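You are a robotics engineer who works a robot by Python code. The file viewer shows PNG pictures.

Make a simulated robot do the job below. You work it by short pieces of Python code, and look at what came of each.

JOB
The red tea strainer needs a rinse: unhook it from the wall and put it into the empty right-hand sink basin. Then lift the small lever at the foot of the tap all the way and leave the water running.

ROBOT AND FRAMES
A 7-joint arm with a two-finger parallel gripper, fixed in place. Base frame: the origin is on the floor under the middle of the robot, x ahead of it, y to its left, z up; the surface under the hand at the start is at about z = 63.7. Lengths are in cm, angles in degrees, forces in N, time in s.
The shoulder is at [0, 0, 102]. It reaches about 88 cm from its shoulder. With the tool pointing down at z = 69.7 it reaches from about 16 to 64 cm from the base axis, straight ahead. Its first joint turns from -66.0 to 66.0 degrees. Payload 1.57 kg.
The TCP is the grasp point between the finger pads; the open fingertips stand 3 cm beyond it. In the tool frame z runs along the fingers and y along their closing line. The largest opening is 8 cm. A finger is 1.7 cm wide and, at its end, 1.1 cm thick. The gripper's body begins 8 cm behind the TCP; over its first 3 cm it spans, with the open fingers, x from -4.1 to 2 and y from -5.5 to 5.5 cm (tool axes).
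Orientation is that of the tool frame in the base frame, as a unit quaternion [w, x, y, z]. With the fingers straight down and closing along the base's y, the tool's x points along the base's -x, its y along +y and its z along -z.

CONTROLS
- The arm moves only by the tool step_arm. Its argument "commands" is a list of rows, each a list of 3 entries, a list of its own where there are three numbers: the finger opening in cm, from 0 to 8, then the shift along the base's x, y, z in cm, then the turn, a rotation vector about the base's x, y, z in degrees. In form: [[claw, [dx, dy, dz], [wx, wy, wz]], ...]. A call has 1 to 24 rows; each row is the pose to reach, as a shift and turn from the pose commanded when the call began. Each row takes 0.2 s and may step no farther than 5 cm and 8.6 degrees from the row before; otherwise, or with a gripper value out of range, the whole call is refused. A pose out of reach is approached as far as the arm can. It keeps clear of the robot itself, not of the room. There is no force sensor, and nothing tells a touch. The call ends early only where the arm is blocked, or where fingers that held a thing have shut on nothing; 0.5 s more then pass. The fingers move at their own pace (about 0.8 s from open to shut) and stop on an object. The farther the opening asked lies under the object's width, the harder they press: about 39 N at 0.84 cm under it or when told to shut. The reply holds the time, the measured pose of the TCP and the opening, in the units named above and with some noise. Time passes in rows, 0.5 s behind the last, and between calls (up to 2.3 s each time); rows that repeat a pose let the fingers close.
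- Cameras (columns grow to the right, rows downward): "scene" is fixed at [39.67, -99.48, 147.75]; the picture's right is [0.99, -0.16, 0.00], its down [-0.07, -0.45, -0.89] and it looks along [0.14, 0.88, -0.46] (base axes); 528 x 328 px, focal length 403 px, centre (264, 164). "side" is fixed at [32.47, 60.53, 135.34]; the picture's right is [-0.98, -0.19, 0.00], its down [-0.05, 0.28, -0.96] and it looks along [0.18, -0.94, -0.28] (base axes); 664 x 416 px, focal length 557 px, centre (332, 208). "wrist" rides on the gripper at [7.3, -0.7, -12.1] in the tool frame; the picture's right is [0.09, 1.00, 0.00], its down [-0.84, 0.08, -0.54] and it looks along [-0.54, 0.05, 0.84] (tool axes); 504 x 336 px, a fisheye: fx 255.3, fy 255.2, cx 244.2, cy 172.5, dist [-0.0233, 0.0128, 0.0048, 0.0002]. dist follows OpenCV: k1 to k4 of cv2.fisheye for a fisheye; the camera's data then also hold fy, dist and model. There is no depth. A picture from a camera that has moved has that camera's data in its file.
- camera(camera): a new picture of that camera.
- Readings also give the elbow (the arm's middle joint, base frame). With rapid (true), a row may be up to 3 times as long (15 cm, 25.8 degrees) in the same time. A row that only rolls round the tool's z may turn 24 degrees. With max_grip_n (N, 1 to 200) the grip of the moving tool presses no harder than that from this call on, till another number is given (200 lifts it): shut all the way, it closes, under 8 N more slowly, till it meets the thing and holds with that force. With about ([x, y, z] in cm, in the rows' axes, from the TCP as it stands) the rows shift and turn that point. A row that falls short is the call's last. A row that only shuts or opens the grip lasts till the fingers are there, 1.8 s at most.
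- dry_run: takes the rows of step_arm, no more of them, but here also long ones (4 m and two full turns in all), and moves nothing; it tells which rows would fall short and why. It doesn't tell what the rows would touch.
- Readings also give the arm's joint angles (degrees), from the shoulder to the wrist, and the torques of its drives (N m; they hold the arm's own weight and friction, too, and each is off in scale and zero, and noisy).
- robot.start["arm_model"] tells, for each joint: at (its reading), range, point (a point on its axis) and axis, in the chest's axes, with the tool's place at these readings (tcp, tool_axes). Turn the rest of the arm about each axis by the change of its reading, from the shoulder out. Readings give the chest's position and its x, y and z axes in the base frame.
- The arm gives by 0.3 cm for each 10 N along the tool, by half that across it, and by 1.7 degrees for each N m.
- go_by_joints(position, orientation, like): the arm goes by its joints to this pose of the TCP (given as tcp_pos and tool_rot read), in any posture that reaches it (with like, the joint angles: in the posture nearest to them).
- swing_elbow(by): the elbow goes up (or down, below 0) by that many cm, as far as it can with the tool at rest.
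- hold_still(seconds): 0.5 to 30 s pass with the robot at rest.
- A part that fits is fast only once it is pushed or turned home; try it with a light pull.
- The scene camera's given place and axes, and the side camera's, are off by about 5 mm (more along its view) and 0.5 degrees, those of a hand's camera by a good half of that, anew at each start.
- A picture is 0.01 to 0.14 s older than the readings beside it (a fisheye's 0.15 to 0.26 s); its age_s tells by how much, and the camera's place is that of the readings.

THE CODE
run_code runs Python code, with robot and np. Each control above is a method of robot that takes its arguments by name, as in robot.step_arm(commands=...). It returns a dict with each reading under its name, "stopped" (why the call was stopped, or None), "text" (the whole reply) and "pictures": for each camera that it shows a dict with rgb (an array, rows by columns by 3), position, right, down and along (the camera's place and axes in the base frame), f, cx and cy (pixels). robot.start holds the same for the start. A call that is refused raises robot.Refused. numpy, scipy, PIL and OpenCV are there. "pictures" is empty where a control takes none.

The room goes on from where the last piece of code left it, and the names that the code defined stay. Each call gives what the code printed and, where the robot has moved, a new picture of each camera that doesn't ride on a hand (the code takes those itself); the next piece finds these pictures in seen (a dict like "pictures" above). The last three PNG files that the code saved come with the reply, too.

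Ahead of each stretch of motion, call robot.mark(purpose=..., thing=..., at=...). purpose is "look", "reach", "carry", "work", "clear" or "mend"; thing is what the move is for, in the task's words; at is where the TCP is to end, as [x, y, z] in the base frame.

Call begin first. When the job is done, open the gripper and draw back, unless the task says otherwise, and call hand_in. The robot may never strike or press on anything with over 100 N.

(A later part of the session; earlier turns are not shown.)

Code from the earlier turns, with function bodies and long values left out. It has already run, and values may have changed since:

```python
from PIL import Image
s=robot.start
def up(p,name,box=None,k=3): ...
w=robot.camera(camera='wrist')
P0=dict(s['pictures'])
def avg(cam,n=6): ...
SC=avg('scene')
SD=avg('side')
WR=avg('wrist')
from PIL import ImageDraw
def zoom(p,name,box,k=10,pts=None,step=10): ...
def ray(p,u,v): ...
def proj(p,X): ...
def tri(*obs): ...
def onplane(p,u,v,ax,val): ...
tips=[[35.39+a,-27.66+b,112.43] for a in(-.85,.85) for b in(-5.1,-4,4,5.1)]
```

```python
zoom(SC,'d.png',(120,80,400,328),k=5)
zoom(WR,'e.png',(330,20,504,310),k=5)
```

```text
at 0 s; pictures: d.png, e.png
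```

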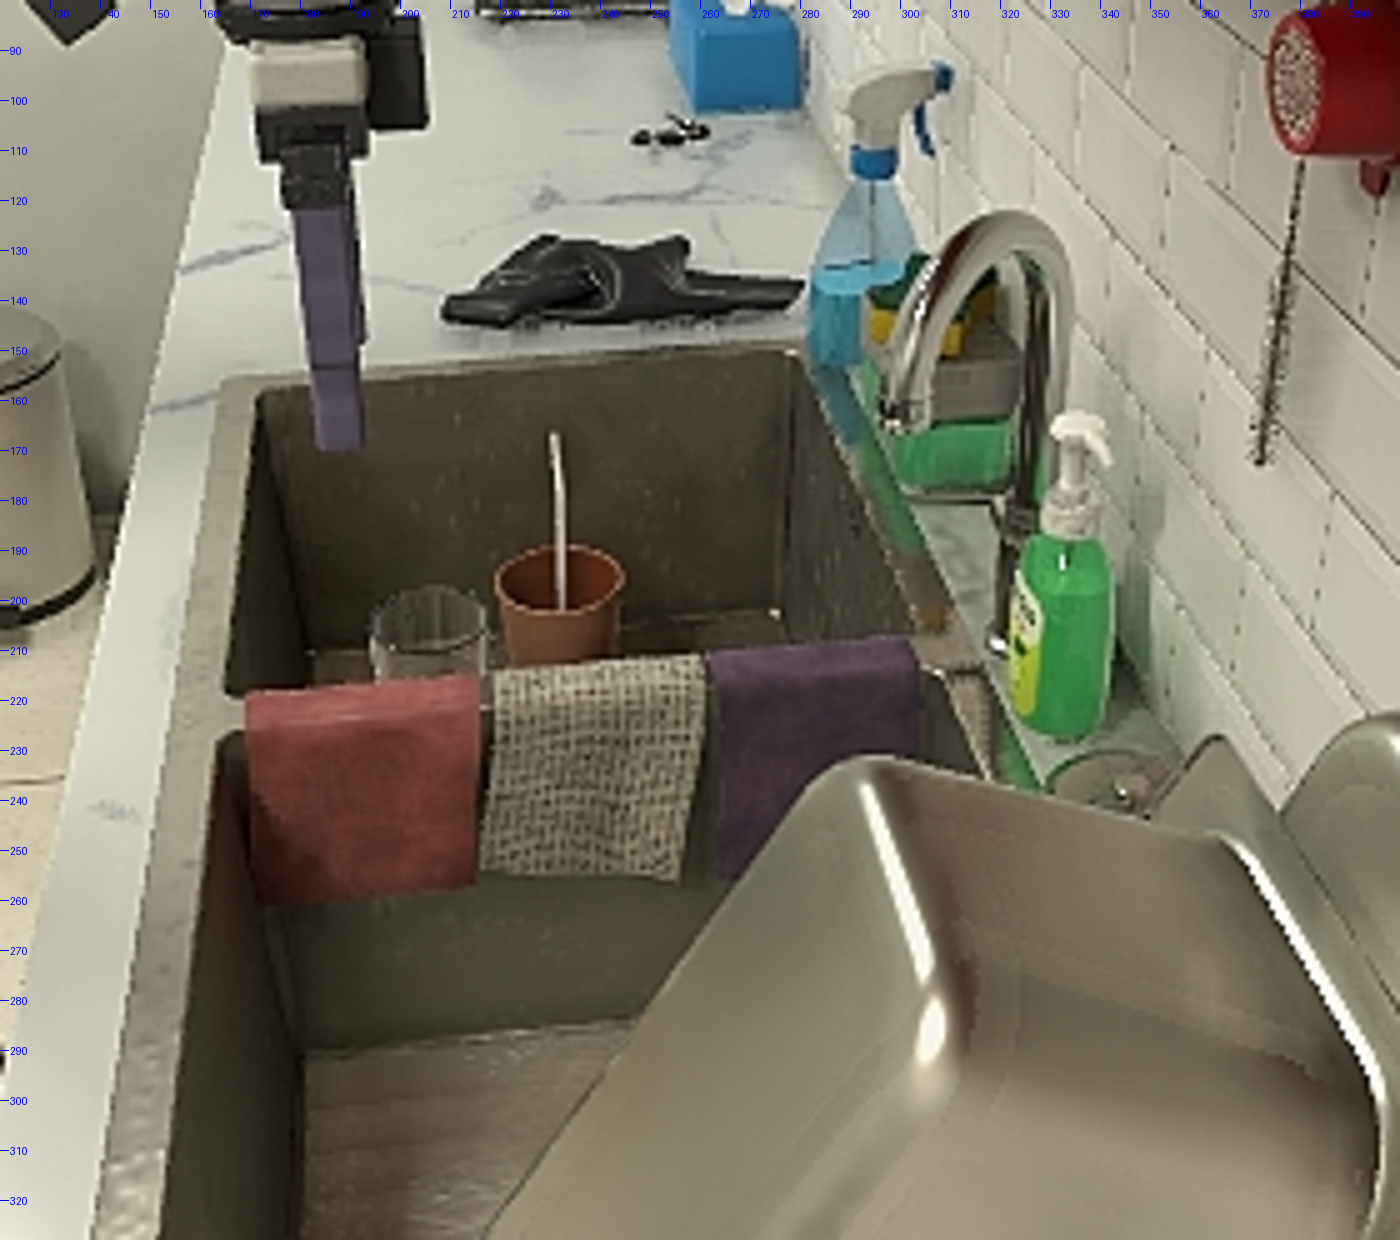

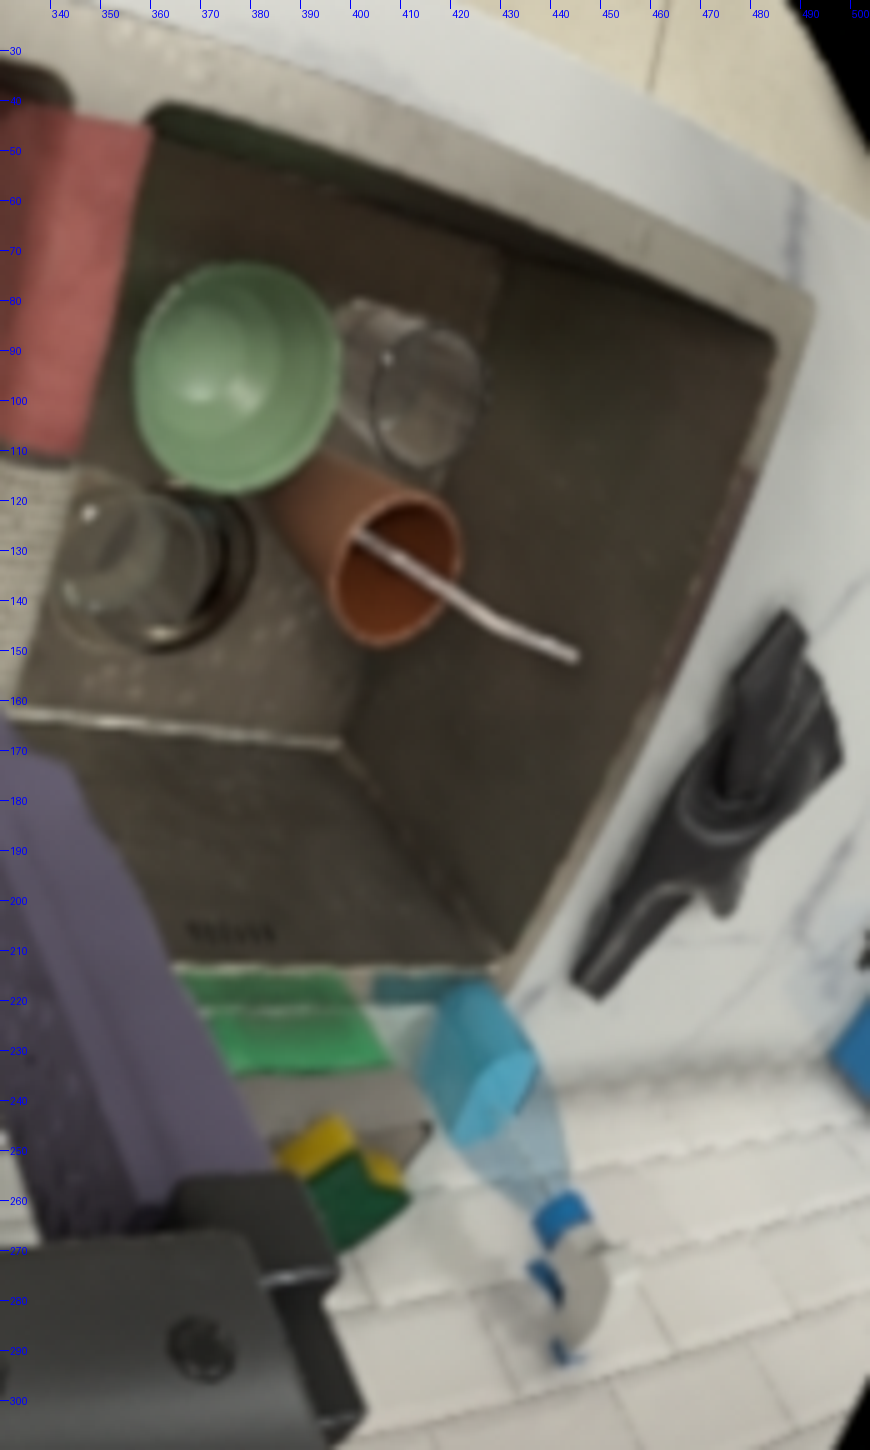

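```python
from scipy.spatial.transform import Rotation as Rot, Slerp
from scipy.optimize import least_squares
def qR(q): return Rot.from_quat([q[1],q[2],q[3],q[0]])
def Rq(R): q=R.as_quat(); return [q[3],q[0],q[1],q[2]]
def adj(p,c):
    # c: shift (right,down,along) cm, rotation about (right,down,along) deg
    A=np.array([p['right'],p['down'],p['along']]).T
    A2=A@Rot.from_rotvec(np.radians(c[3:])).as_matrix()
    q=dict(p); q['position']=p['position']+A@c[:3]; q['right'],q['down'],q['along']=A2.T
    return q
SC['n']=0;SD['n']=1;WR['n']=2
OBS={
'mesh':[(SC,379,96.5),(SD,219,108.3)],
'top':[(SC,403,34),(SD,199.5,42.3)],
'pRtip':[(SC,391.3,33),(SD,209.8,41.8)],
'pRbend':[(SC,394.5,38.2),(SD,207.7,46.3)],
'pLtip':[(SC,385,30.3),(SD,201.7,41.3)],
'pLroot':[(SC,399,33.7),(SD,186.7,45.3)],
'apex':[(SC,406,18.5),(SD,191,28.5)],
'tab':[(SC,395,119.3),(SD,201.5,133.3)],
'rim_fl':[(SC,163.5,226.5),(SD,469,404.8),(WR,345,35.5)],
'rim_fr':[(SD,463,296),(WR,125,19)],
'rim_ofr':[(SD,475,292.7),(WR,113,7)],
'rim_Lf':[(SC,171,158),(WR,486,87)],
'rim_oLf':[(SC,164,155.7),(WR,494,79.5)],
'rim_Lb':[(SC,279,149.5),(WR,431,212.7)],
'straw':[(SC,230.8,166.5),(WR,445,151.3)],
'floor_fl':[(SC,180.5,291),(WR,303,37)],
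'floor_fr':[(SD,444,390),(WR,169,27)],
'redcorner':[(SC,169,218.3),(SD,460.5,412),(WR,360.5,45.5)],
'spot':[(SC,143,242),(SD,497,386)],
}
del OBS['redcorner']
# known points on the fingers: (pic, tcp, R, tool point, u, v)
R0=qR(s['tool_rot']); T0=np.array(s['tcp_pos'])
KN=[(SC,T0,R0,[0,-5,3],187.7,169.9),(SC,T0,R0,[-.85,4,3],192.9,148.7),(SD,T0,R0,[0,5,3],418.2,200.3),(SD,T0,R0,[.85,-4,3],425.9,186.5),(WR,T0,R0,[0,-4,3],185,140),(WR,T0,R0,[0,4,3],304,150.5)]
def BA():
    names=list(OBS); X0=np.concatenate([tri(*OBS[n])[0] for n in names])
    sig=np.array([.4,.4,.7,.4,.4,.4]*2+[.2,.2,.3,.25,.25,.25])
    def res(z):
        C=z[:18].reshape(3,6); dl=z[18]; X=z[19:].reshape(-1,3); r=list(z[:18]/sig)+[dl/.1]
        for n,x in zip(names,X):
            for p,u,v in OBS[n]: r+=list((proj(adj(p,C[p['n']]),x)-[u,v])/0.7)
        for p,T,R,t,u,v in KN:
            r+=list((proj(adj(p,C[p['n']]),T+R.apply(np.array(t)+[0,0,dl]))-[u,v])/(0.5 if p['n']<2 else 1))
        zs=np.array([x[2] for n,x in zip(names,X) if n.startswith('rim')]); r+=list((zs-zs.mean())/.2)
        return np.array(r)
    o=least_squares(res,np.r_[np.zeros(19),X0],loss='soft_l1')
    return o.x[:18].reshape(3,6),dict(zip(names,o.x[19:].reshape(-1,3))),o
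C,PT,o=BA(); print(C,o.x[18],o.cost)
for n in PT: print(n,PT[n])
sc,sd,wr=adj(SC,C[0]),adj(SD,C[1]),adj(WR,C[2])
print('lever tip',tri((sc,300,178.5),(sd,200,366)))
print('spout',tri((sc,301,165),(sd,254,253),(wr,291.5,267)))
print('brush loop',tri((sc,390.3,35),(sd,194.8,46)))
for uv in [(387.8,58),(385,80),(380,112),(372,172)]:
    o_,d_=ray(sc,*uv); print(uv,[ (onplane(sc,*uv,1,y).round(1),proj(sd,onplane(sc,*uv,1,y)).round(1)) for y in(-30.5,-29.5,-28.5)])
print('drain',onplane(wr,240,118,2,63.7),onplane(wr,262,119,2,63.7))
for uv in [(169,27),(303,37),(284,156),(185,149)]: print(onplane(wr,*uv,2,63.7))
zr=PT['rim_fl'][2]
print('tap foot',onplane(sd,182.5,376.5,2,zr),'back corner',onplane(sd,285,281,2,zr),'pans',onplane(sd,310,267,2,zr),onplane(sd,383,275,2,zr))
zoom(SD,'a.png',(160,110,280,280),k=7)
```

```text
[[-0.02 -0.09 -0.03 -0.31 -0.46  0.06]
 [ 0.1   0.01  0.49 -0.11 -0.1  -0.17]
 [-0.02 -0.09 -0.15 -0.11  0.01  0.17]] 0.0026402486447135 6.785385384262509
mesh [ 70.9  -32.45 124.46]
top [ 73.75 -32.46 135.45]
pRtip [ 71.76 -32.14 135.58]
pRbend [ 72.31 -32.47 134.8 ]
pLtip [ 71.91 -29.21 135.6 ]
pLroot [ 74.61 -29.26 134.95]
apex [ 74.54 -31.15 137.71]
tab [ 74.58 -32.71 119.91]
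rim_fl [ 26.41 -11.62  85.28]
rim_fr [ 26.33 -48.49  85.32]
rim_ofr [ 23.86 -50.9   85.24]
rim_Lf [26.29 28.2  85.27]
rim_oLf [23.7  30.54 85.26]
rim_Lb [64.08 28.67 85.25]
straw [46.52 26.74 80.92]
floor_fl [ 28.6  -14.04  64.75]
floor_fr [ 28.72 -46.6   63.87]
spot [ 21.96 -17.3   85.24]
lever tip (array([64.  , -3.9 , 91.77]), [array([-0.1,  0.1]), array([-0.3, -0.2])])
spout (array([ 60.44, -17.91, 103.69]), [array([-0.6, -0.1]), array([-0.7,  0.1]), array([-0.6,  0.1])])
brush loop (array([ 73.09, -29.09, 134.79]), [array([ 0.2, -0.5]), array([0.2, 0.6])])
(387.8, 58) [(array([ 72.5, -30.5, 131. ]), array([203.2,  70.2])), (array([ 73. , -29.5, 130.7]), array([198.2,  72. ])), (array([ 73.5, -28.5, 130.5]), array([193. ,  73.7]))]
(385, 80) [(array([ 72.6, -30.5, 126.9]), array([204.5,  94.5])), (array([ 73. , -29.5, 126.6]), array([199.5,  96.8])), (array([ 73.5, -28.5, 126.3]), array([194.5,  99.1]))]
(380, 112) [(array([ 72.4, -30.5, 120.7]), array([207.4, 131. ])), (array([ 72.9, -29.5, 120.3]), array([202.6, 134.1])), (array([ 73.4, -28.5, 119.9]), array([197.7, 137.2]))]
(372, 172) [(array([ 72.5, -30.5, 107.6]), array([211.6, 203.6])), (array([ 73. , -29.5, 107. ]), array([207.1, 208.1])), (array([ 73.4, -28.5, 106.4]), array([202.5, 212.6]))]
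drain [ 51.9 -27.2  63.7] [ 51.64 -21.34  63.7 ]
[ 28.48 -46.66  63.7 ]
[ 28.48 -13.83  63.7 ]
[ 62.29 -13.57  63.7 ]
[ 62.5  -42.17  63.7 ]
tap foot [ 70.09 -10.1   85.28] back corner [ 64.4  -48.65  85.28] pans [ 60.88 -57.55  85.28] [ 43.65 -56.26  85.28]
at 0 s; pictures: a.png
```

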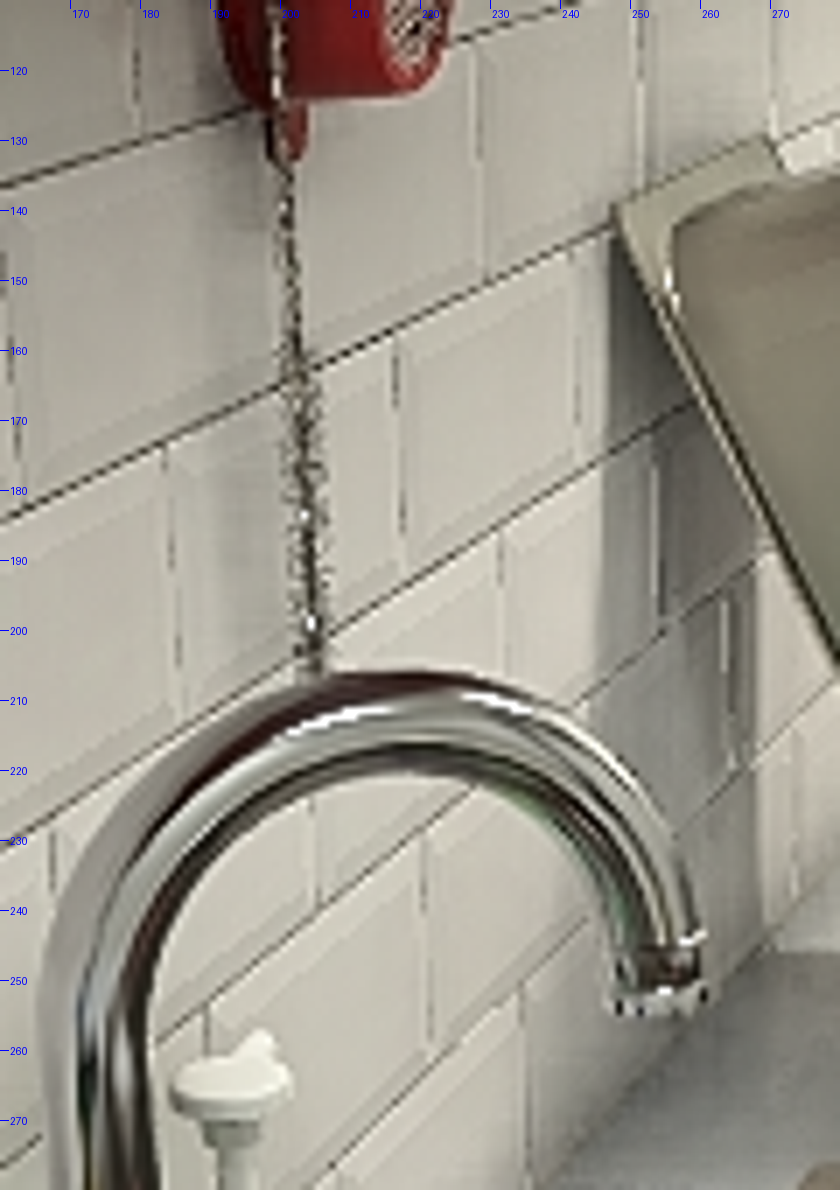

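```python
AM=s['arm_model']
def fk(q):
    R=Rot.identity(); t=np.zeros(3); pts=[]
    for i in range(7):
        a=np.array(AM['axis'][i]); a/=np.linalg.norm(a); p=np.array(AM['point'][i])
        pts.append(R.apply(p)+t+[0,0,102.04])
        Ri=Rot.from_rotvec(a*np.radians(q[i]-AM['at'][i]))
        t=R.apply(p-Ri.apply(p))+t; R=R*Ri
    return R.apply(AM['tcp'])+t+[0,0,102.04],R*Rot.from_matrix(np.array(AM['tool_axes']).T),np.array(pts)
def ik(T,R,q0):
    lo,hi=np.array(AM['range']).T
    def r(q):
        t,Rr,_=fk(q); return np.r_[t-T,np.degrees((Rr*R.inv()).as_rotvec()),0.01*(q-q0)]
    o=least_squares(r,np.clip(q0,lo+.01,hi-.01),bounds=(lo,hi)); return o.x,np.linalg.norm(o.fun[:6])
def frame(z,x):
    z=np.array(z,float);z/=np.linalg.norm(z);x=np.array(x,float);x-=z*(x@z);x/=np.linalg.norm(x)
    return Rot.from_matrix(np.array([x,np.cross(z,x),z]).T)
cmd={'T':T0.copy(),'R':R0,'g':8.0}
def rows(poses):
    return [[float(g),[float(a) for a in (np.array(T)-cmd['T'])],[float(a) for a in np.degrees((R*cmd['R'].inv()).as_rotvec())]] for T,R,g in poses]
def check(poses):
    Tp,Rp=cmd['T'],cmd['R']; m=[0,0]
    for T,R,g in poses:
        m=[max(m[0],np.linalg.norm(T-Tp)),max(m[1],np.degrees((R*Rp.inv()).magnitude()))]; Tp,Rp=T,R
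    return len(poses),m
def go(poses,**kw):
    global last
    r=robot.step_arm(commands=rows(poses),**kw); last=r
    cmd['T'],cmd['R'],cmd['g']=np.array(poses[-1][0],float),poses[-1][1],poses[-1][2]
    print(r['text']); return r
def ease(n,a=0.25):
    t=(np.arange(n)+.5)/n; v=np.minimum(1,np.minimum(t,1-t)/a); c=np.cumsum(v); return c/c[-1]
def bez(P,u):
    P=[np.array(p,float) for p in P]
    while len(P)>1: P=[a*(1-u)+b*u for a,b in zip(P,P[1:])]
    return P[0]
def path(ctrl,R1,n,g=None,r0=0,r1=1,a=.25):
    P=[cmd['T']]+list(ctrl); us=np.linspace(0,1,400); X=np.array([bez(P,u) for u in us])
    L=np.r_[0,np.cumsum(np.linalg.norm(np.diff(X,axis=0),axis=1))]; dv=(R1*cmd['R'].inv()).as_rotvec(); out=[]
    for e in ease(n,a):
        u=np.interp(e*L[-1],L,us); k=np.clip((e-r0)/(r1-r0),0,1)
        out.append((bez(P,u),Rot.from_rotvec(dv*k)*cmd['R'],cmd['g'] if g is None else g))
    return out
ax=np.array([np.cos(np.radians(3)),0,np.sin(np.radians(3))])
mesh=PT['mesh']
for sy in (1,-1):
    Rg=frame(ax,[0,sy,0]); pre=mesh-ax*7
    ps=path([[45,-31,118],pre-ax*8,pre],Rg,20)
    print(check(ps)); q=np.array(s['joint angles'])
    for i,(T,R,g) in enumerate(ps+[(mesh-ax*.8,Rg,8)]):
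        q,e=ik(T,R,q)
        if i%4==0: print(T,q,round(e,2))
    print(robot.dry_run(commands=rows(ps+[(mesh-ax*.8,Rg,8)]))['text'])
# cup model overlay
def circ(c,r,n=24):
    u=np.array([0,1.,0]);v=np.cross(ax,u); return [c+r*(np.cos(t)*u+np.sin(t)*v) for t in np.linspace(0,2*np.pi,n,endpoint=False)]
M=circ(mesh,2.65)+circ(mesh+ax*3.2,3.05)+circ(mesh+ax*3.55,3.45)
zoom(SC,'a.png',(360,20,420,130),k=9,pts=[proj(sc,m) for m in M])
zoom(SD,'b.png',(180,30,240,140),k=9,pts=[proj(sd,m) for m in M])
```

```text
(20, [np.float64(2.0252865333825434), np.float64(8.116460286228435)])
[ 35.58 -27.72 115.48] [ 38.26  19.85   2.54  68.99   0.67  88.54 -37.82] 0.0
[ 40.03 -29.1  116.85] [ 43.39  27.05   0.19  59.75  16.68  90.78 -31.44] 0.0
[ 47.47 -30.83 119.54] [ 48.17  33.01  -0.11  54.6   42.42  83.46 -18.85] 0.0
[ 55.03 -31.95 122.21] [ 47.16  31.87   4.34  60.61  69.29  64.3  -15.08] 0.0
[ 62.1  -32.43 123.92] [ 40.35  30.7   10.98  64.51 104.01  46.21 -25.37] 0.0
[ 70.1  -32.45 124.42] [ 34.05  44.17   5.5   49.54 108.23  36.06 -20.14] 0.02
every row is in reach
(20, [np.float64(2.0252865333825434), np.float64(8.116460286228435)])
[ 35.58 -27.72 115.48] [ 37.89  19.38   2.69  69.52  -0.08  87.74 -38.34] 0.0
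[ 40.03 -29.1  116.85] [ 35.53  15.79   3.98  72.4   -1.15  71.05 -46.71] 0.0
[ 47.47 -30.83 119.54] [ 34.26  10.93   8.37  78.39   5.09  39.22 -67.82] 0.0
[ 55.03 -31.95 122.21] [  35.85    3.64   34.07   63.78   57.25   19.95 -134.57] 0.03
[ 62.1  -32.43 123.92] [  37.59    8.96   69.6    10.52   85.98   33.54 -172.  ] 0.01
[ 70.1  -32.45 124.42] [  34.05   35.81   45.31    2.     85.03   34.14 -172.  ] 0.13
would fall short: row 19, 20, 21 (row 19: joint 4, 7 at its end (1 is at the shoulder); short by 0.5 cm and 3.0 degrees; another posture of the arm reaches the last pose)
at 0 s; pictures: scene, side, a.png, b.png
```

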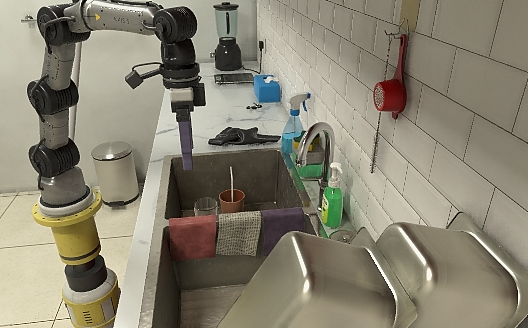

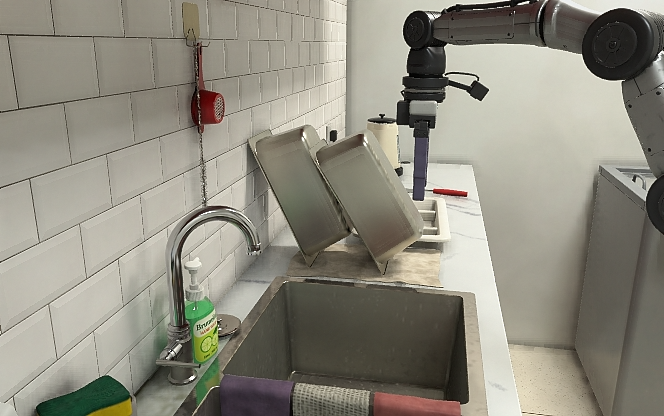

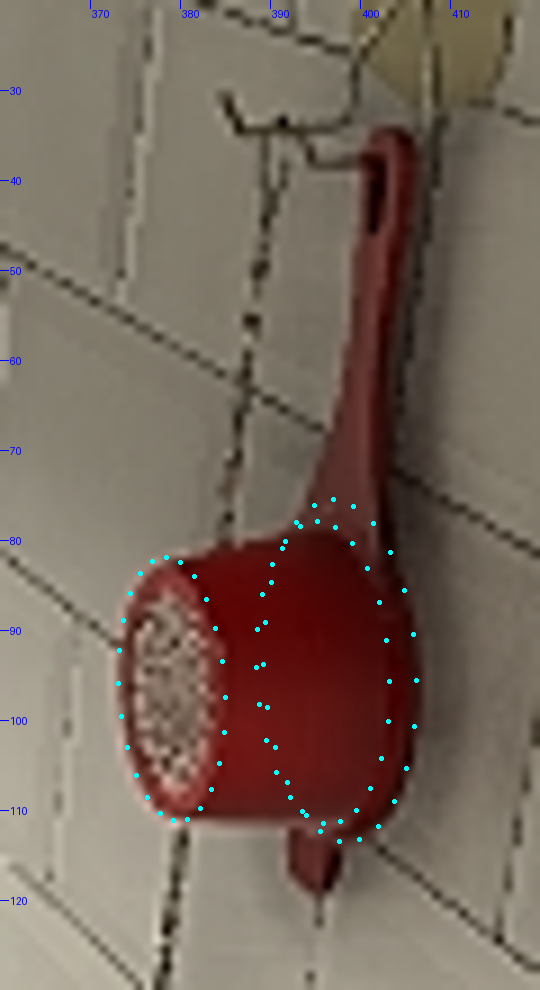

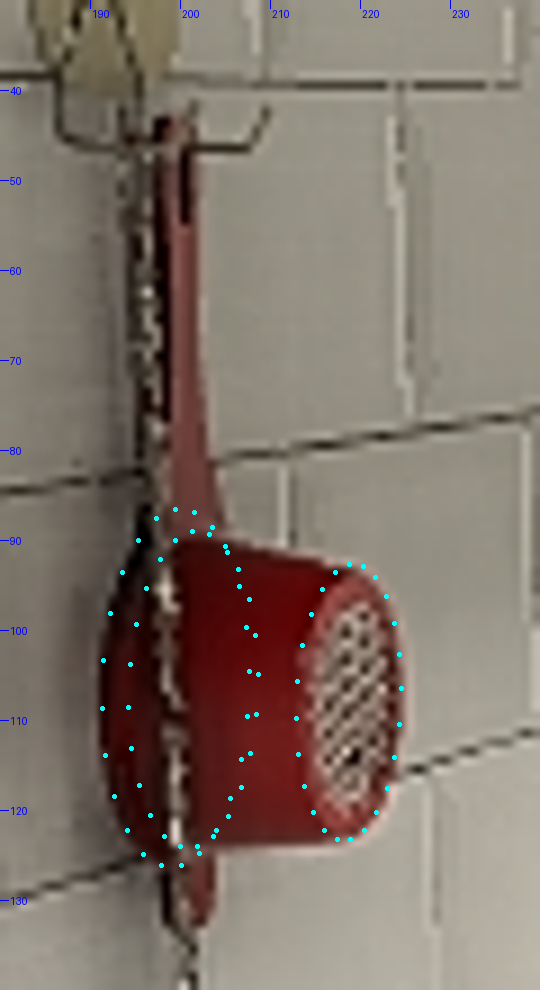

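```python
Rg=frame(ax,[0,1,0]); pre=mesh-ax*5.5
robot.mark(purpose='reach',thing='red tea strainer',at=list(map(float,mesh-ax*.6)))
ps=path([[45,-31,118],pre-ax*8,pre],Rg,22,r1=.95); print(check(ps))
r=go(ps)
def snap(n=5):
    a,b,c=avg('scene',n),avg('side',n),avg('wrist',n); a['n'],b['n'],c['n']=0,1,2; return a,b,c
SC1,SD1,WR1=snap()
T1,R1=cmd['T'].copy(),cmd['R']; print(T1,Rq(R1))
def tipsM(T,R,g): return [T+R.apply([a,b,3]) for a in(-.85,.85) for b in(-g/2-1.1,-g/2,g/2,g/2+1.1)]
MM=M+tipsM(T1,R1,8)+[PT[k] for k in('top','pRtip','pRbend','pLtip','pLroot','tab','mesh')]
zoom(SC1,'a.png',(290,10,430,140),k=8,pts=[proj(adj(SC1,C[0]),m) for m in MM])
zoom(SD1,'b.png',(175,20,325,160),k=8,pts=[proj(adj(SD1,C[1]),m) for m in MM])
zoom(WR1,'c.png',(0,0,504,336),k=3,pts=[proj(adj(WR1,C[2]),m) for m in MM],step=20)
```

```text
(22, [np.float64(1.9226191781878739), np.float64(7.745609874075736)])
time_s: 4.7
tcp_pos: [65.35, -32.36, 124.08]
tool_rot: [0.512, 0.489, 0.486, 0.511]
gripper_width: 7.99
joint angles: [36.7, 33.2, 12.6, 60.2, 114.3, 40.8, -28.6]
joint torques: [-0.61, -14.04, -10.64, -4.99, 0.64, 0.3, -0.02]
elbow: [20.37, -15.21, 128.45]
joints allow a turn about the tool's z of: [200.0, -170.0]
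chest position: [0.01, 0.01, 102.04]
chest axes: [[1.0, 0.0, 0.0], [0.0, 1.0, 0.0], [0.0, 0.0, 1.0]]
[ 65.41 -32.45 124.17] [np.float64(0.5129171366417153), np.float64(0.48674018833384214), np.float64(0.4867401883338419), np.float64(0.5129171366417153)]
at 5 s; pictures: scene, side, a.png, b.png, c.png
```

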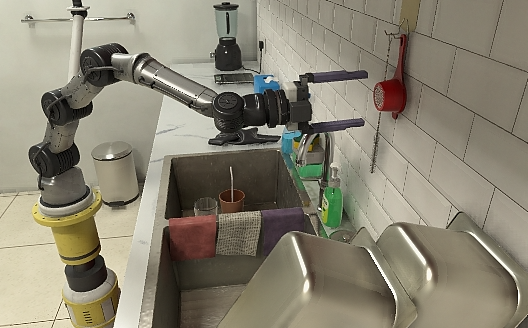

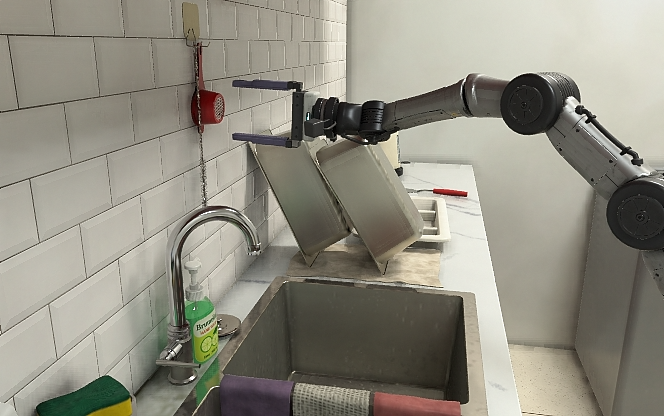

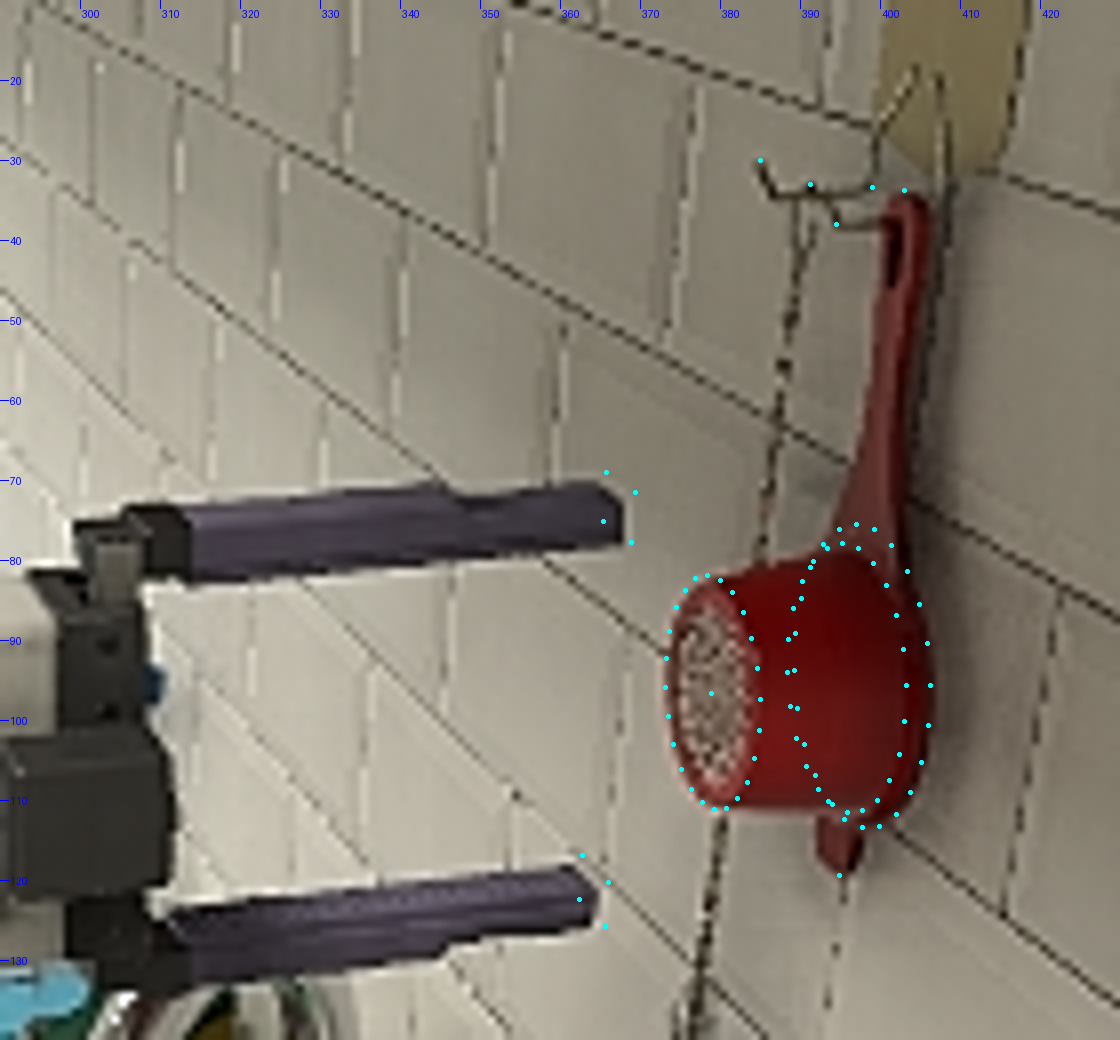

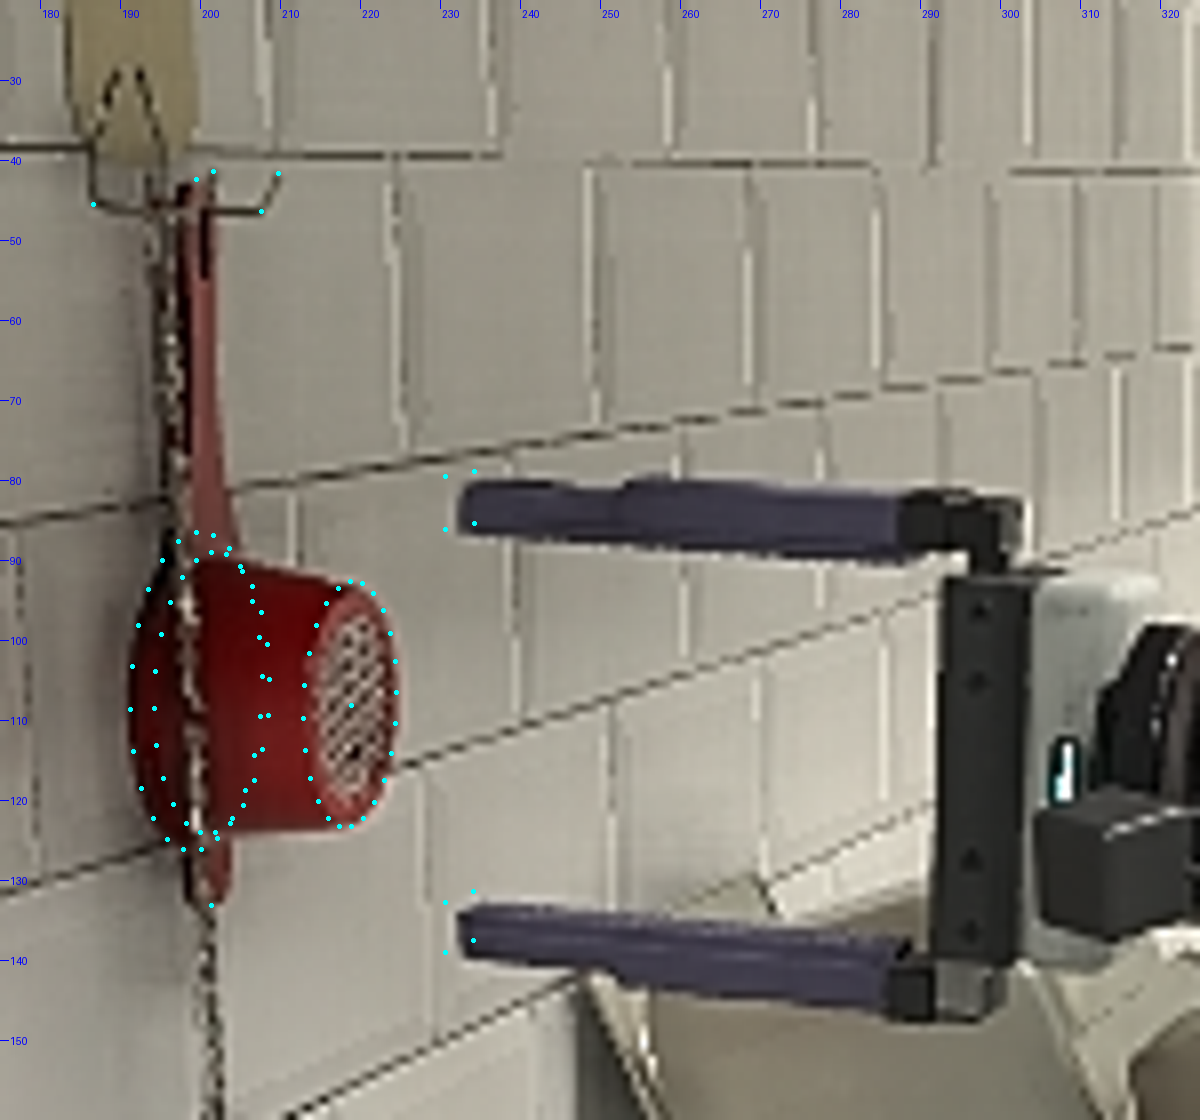

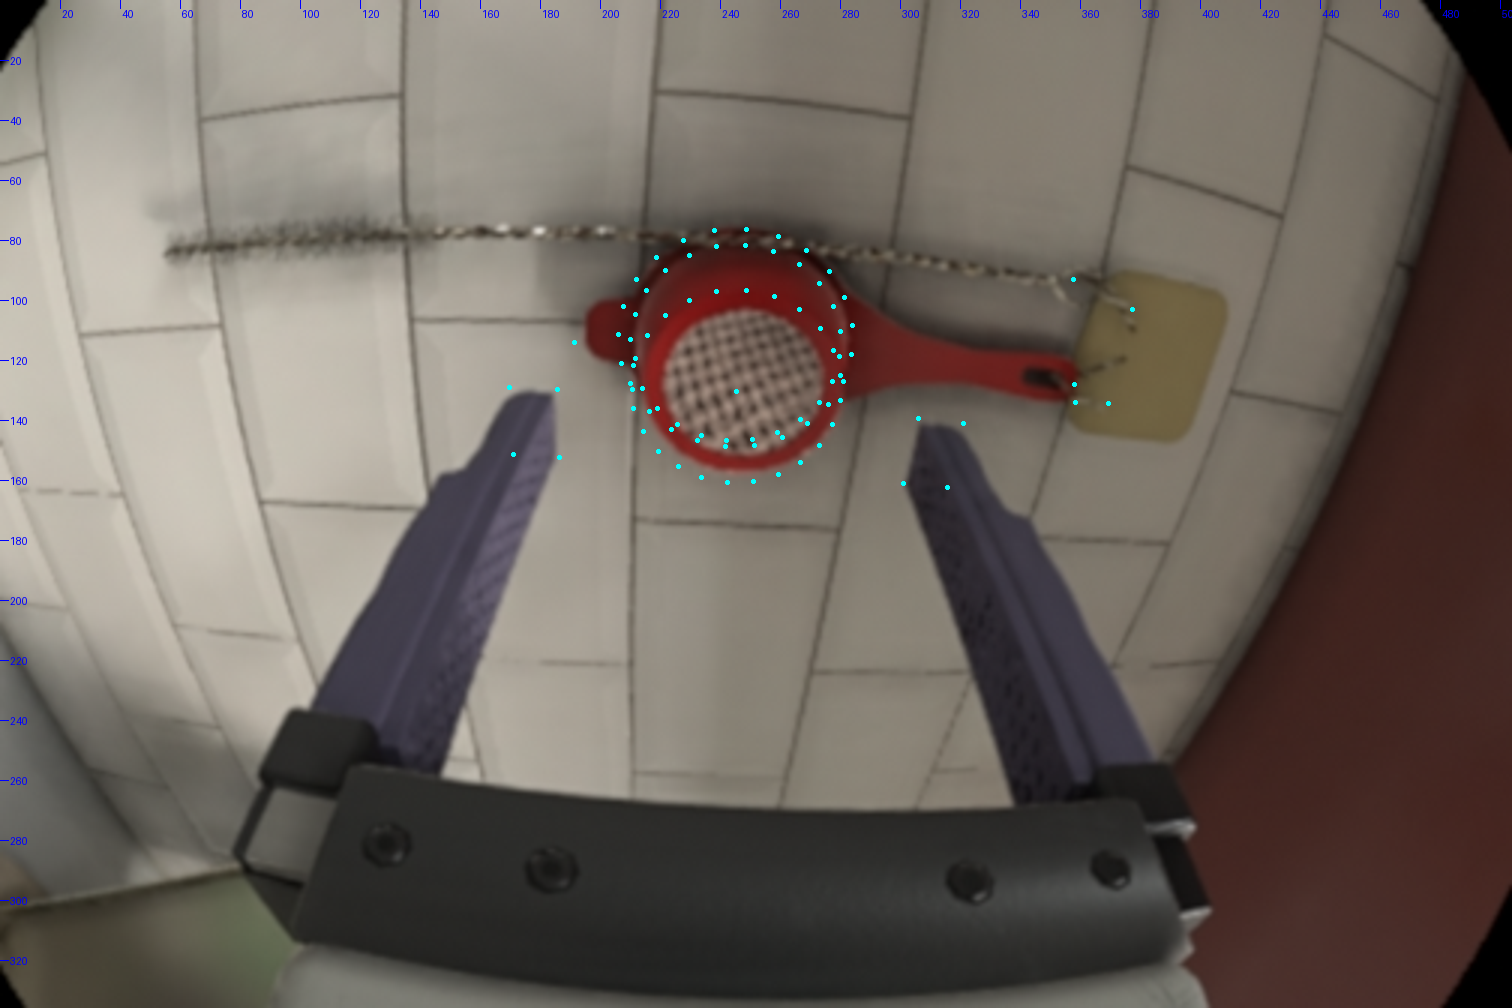

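```python
zoom(WR1,'a.png',(320,75,420,155),k=12)
zoom(WR1,'b.png',(185,65,305,165),k=10)
Tm=np.array([65.37,-32.40,124.12])
OBS['mesh'].append((WR1,247.5,126.3))
OBS['tab'].append((WR1,195,110))
OBS['apex'].append((WR1,377,114.5))
OBS['brushend']=[(SC,372,172.8),(WR1,55,84.3)]
KN+=[(SC1,Tm,R1,[-.85,4,3],368,78),(SC1,Tm,R1,[.85,-4,3],361.8,117.7),(SD1,Tm,R1,[.85,4,3],232,86.7),(SD1,Tm,R1,[.85,-4,3],232,133.7)]
C,PT,o=BA(); print(C,o.x[18],o.cost)
for n in PT: print(n,PT[n],[(proj(adj(p,C[p['n']]),PT[n])-[u,v]).round(1) for p,u,v in OBS[n]])
```

```text
[[ 0.06 -0.15 -0.23 -0.32 -0.49 -0.03]
 [ 0.15  0.03  0.13 -0.09 -0.18 -0.22]
 [-0.06 -0.05 -0.31 -0.16 -0.02  0.09]] -0.03794922427216667 10.20767549093371
mesh [ 71.03 -32.2  124.55] [array([-0.3, -0.1]), array([-0.4, -0.1]), array([-0.1,  0.1])]
top [ 73.89 -32.29 135.56] [array([ 0. , -0.2]), array([0. , 0.2])]
pRtip [ 71.88 -31.97 135.69] [array([-0. ,  0.1]), array([-0. , -0.1])]
pRbend [ 72.44 -32.3  134.91] [array([ 0. , -0.2]), array([0. , 0.2])]
pLtip [ 72.03 -29.03 135.71] [array([ 0. , -0.2]), array([0. , 0.2])]
pLroot [ 74.74 -29.08 135.06] [array([ 0. , -0.3]), array([0. , 0.2])]
apex [ 74.67 -31.03 137.84] [array([0.1, 0.2]), array([ 0.1, -0.2]), array([-0. , -0.1])]
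tab [ 74.74 -32.43 120.06] [array([-0.2, -0.7]), array([-0.5, -0.4]), array([-0.5,  0.2])]
rim_fl [ 26.38 -11.61  85.2 ] [array([0. , 0.1]), array([-0.3, -0. ]), array([ 0.1, -0.5])]
rim_fr [ 26.33 -48.7   85.22] [array([-0.4,  0.1]), array([-0.1, -0.3])]
rim_ofr [ 23.86 -51.13  85.15] [array([-0.7, -0.1]), array([ 0. , -0.6])]
rim_Lf [26.22 28.34 85.19] [array([ 0.2, -0. ]), array([ 0. , -0.1])]
rim_oLf [23.62 30.69 85.18] [array([-0. , -0.2]), array([-0.1,  0. ])]
rim_Lb [64.16 28.88 85.18] [array([-0.2,  0.4]), array([0.2, 0.3])]
straw [46.51 26.82 80.9 ] [array([-0.2,  0.2]), array([0.1, 0.2])]
floor_fl [ 28.61 -14.12  64.74] [array([-0.6,  0.1]), array([0. , 0.6])]
floor_fr [ 28.74 -46.82  63.66] [array([0.6, 0. ]), array([-0. ,  0.9])]
spot [ 21.92 -17.28  85.18] [array([0.4, 0. ]), array([ 0.2, -0. ])]
brushend [ 73.25 -29.13 106.69] [array([ 0.1, -0.1]), array([-0.,  0.])]
at 5 s; pictures: a.png, b.png
```

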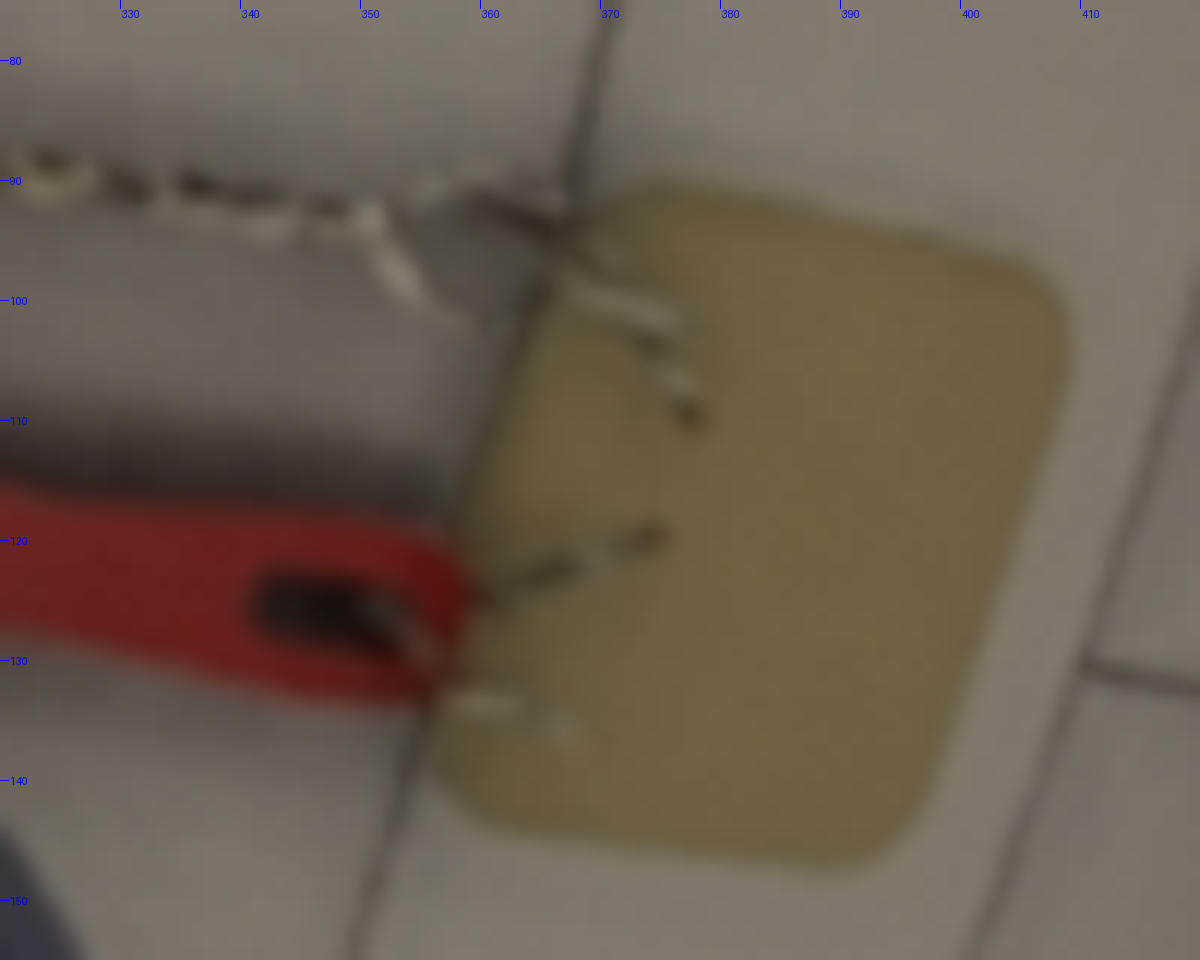

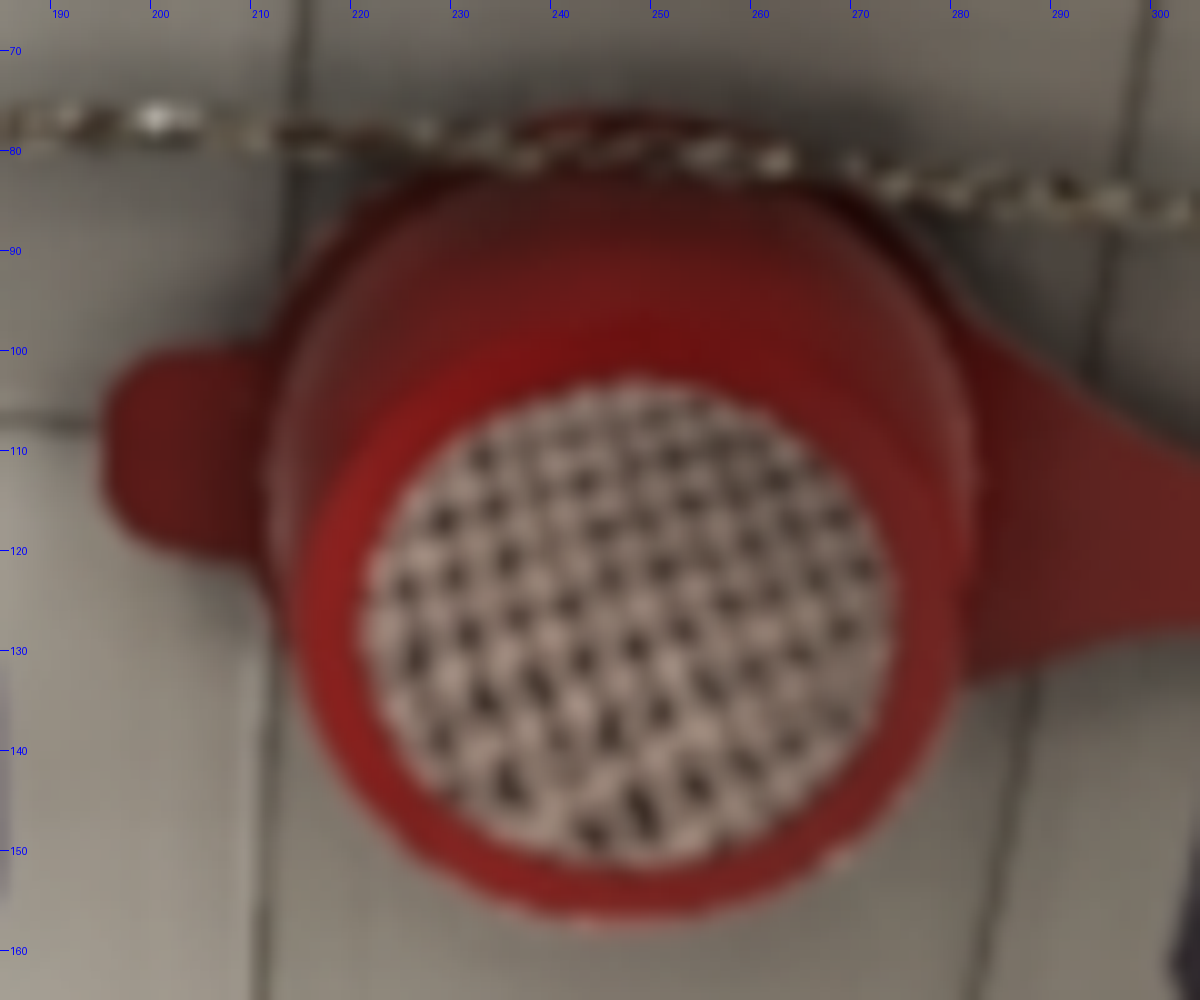

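```python
mesh=PT['mesh']; G=mesh-ax*.45+[0,-.1,.17]
robot.mark(purpose='reach',thing='red tea strainer',at=list(map(float,G)))
ps=path([G-ax*3,G],Rg,7,a=.35)+[(G,Rg,8.0),(G,Rg,0.0)]
r=go(ps,max_grip_n=15)
SC2,SD2,WR2=snap()
zoom(SC2,'a.png',(330,10,430,140),k=8)
zoom(SD2,'b.png',(175,20,275,160),k=8)
zoom(WR2,'c.png',(120,40,480,260),k=4,step=20)
```

```text
time_s: 7.9
tcp_pos: [70.68, -32.42, 124.58]
tool_rot: [0.514, 0.486, 0.485, 0.514]
gripper_width: 5.59
joint angles: [33.6, 44.8, 5.9, 47.4, 107.3, 35.3, -18.8]
joint torques: [-0.46, -15.7, -11.06, -5.05, 0.64, 0.2, 0.02]
elbow: [24.21, -16.04, 124.46]
joints allow a turn about the tool's z of: [190.0, -180.0]
chest position: [0.01, 0.01, 102.04]
chest axes: [[1.0, 0.0, 0.0], [0.0, 1.0, 0.0], [0.0, 0.0, 1.0]]
at 8 s; pictures: scene, side, a.png, b.png, c.png
```

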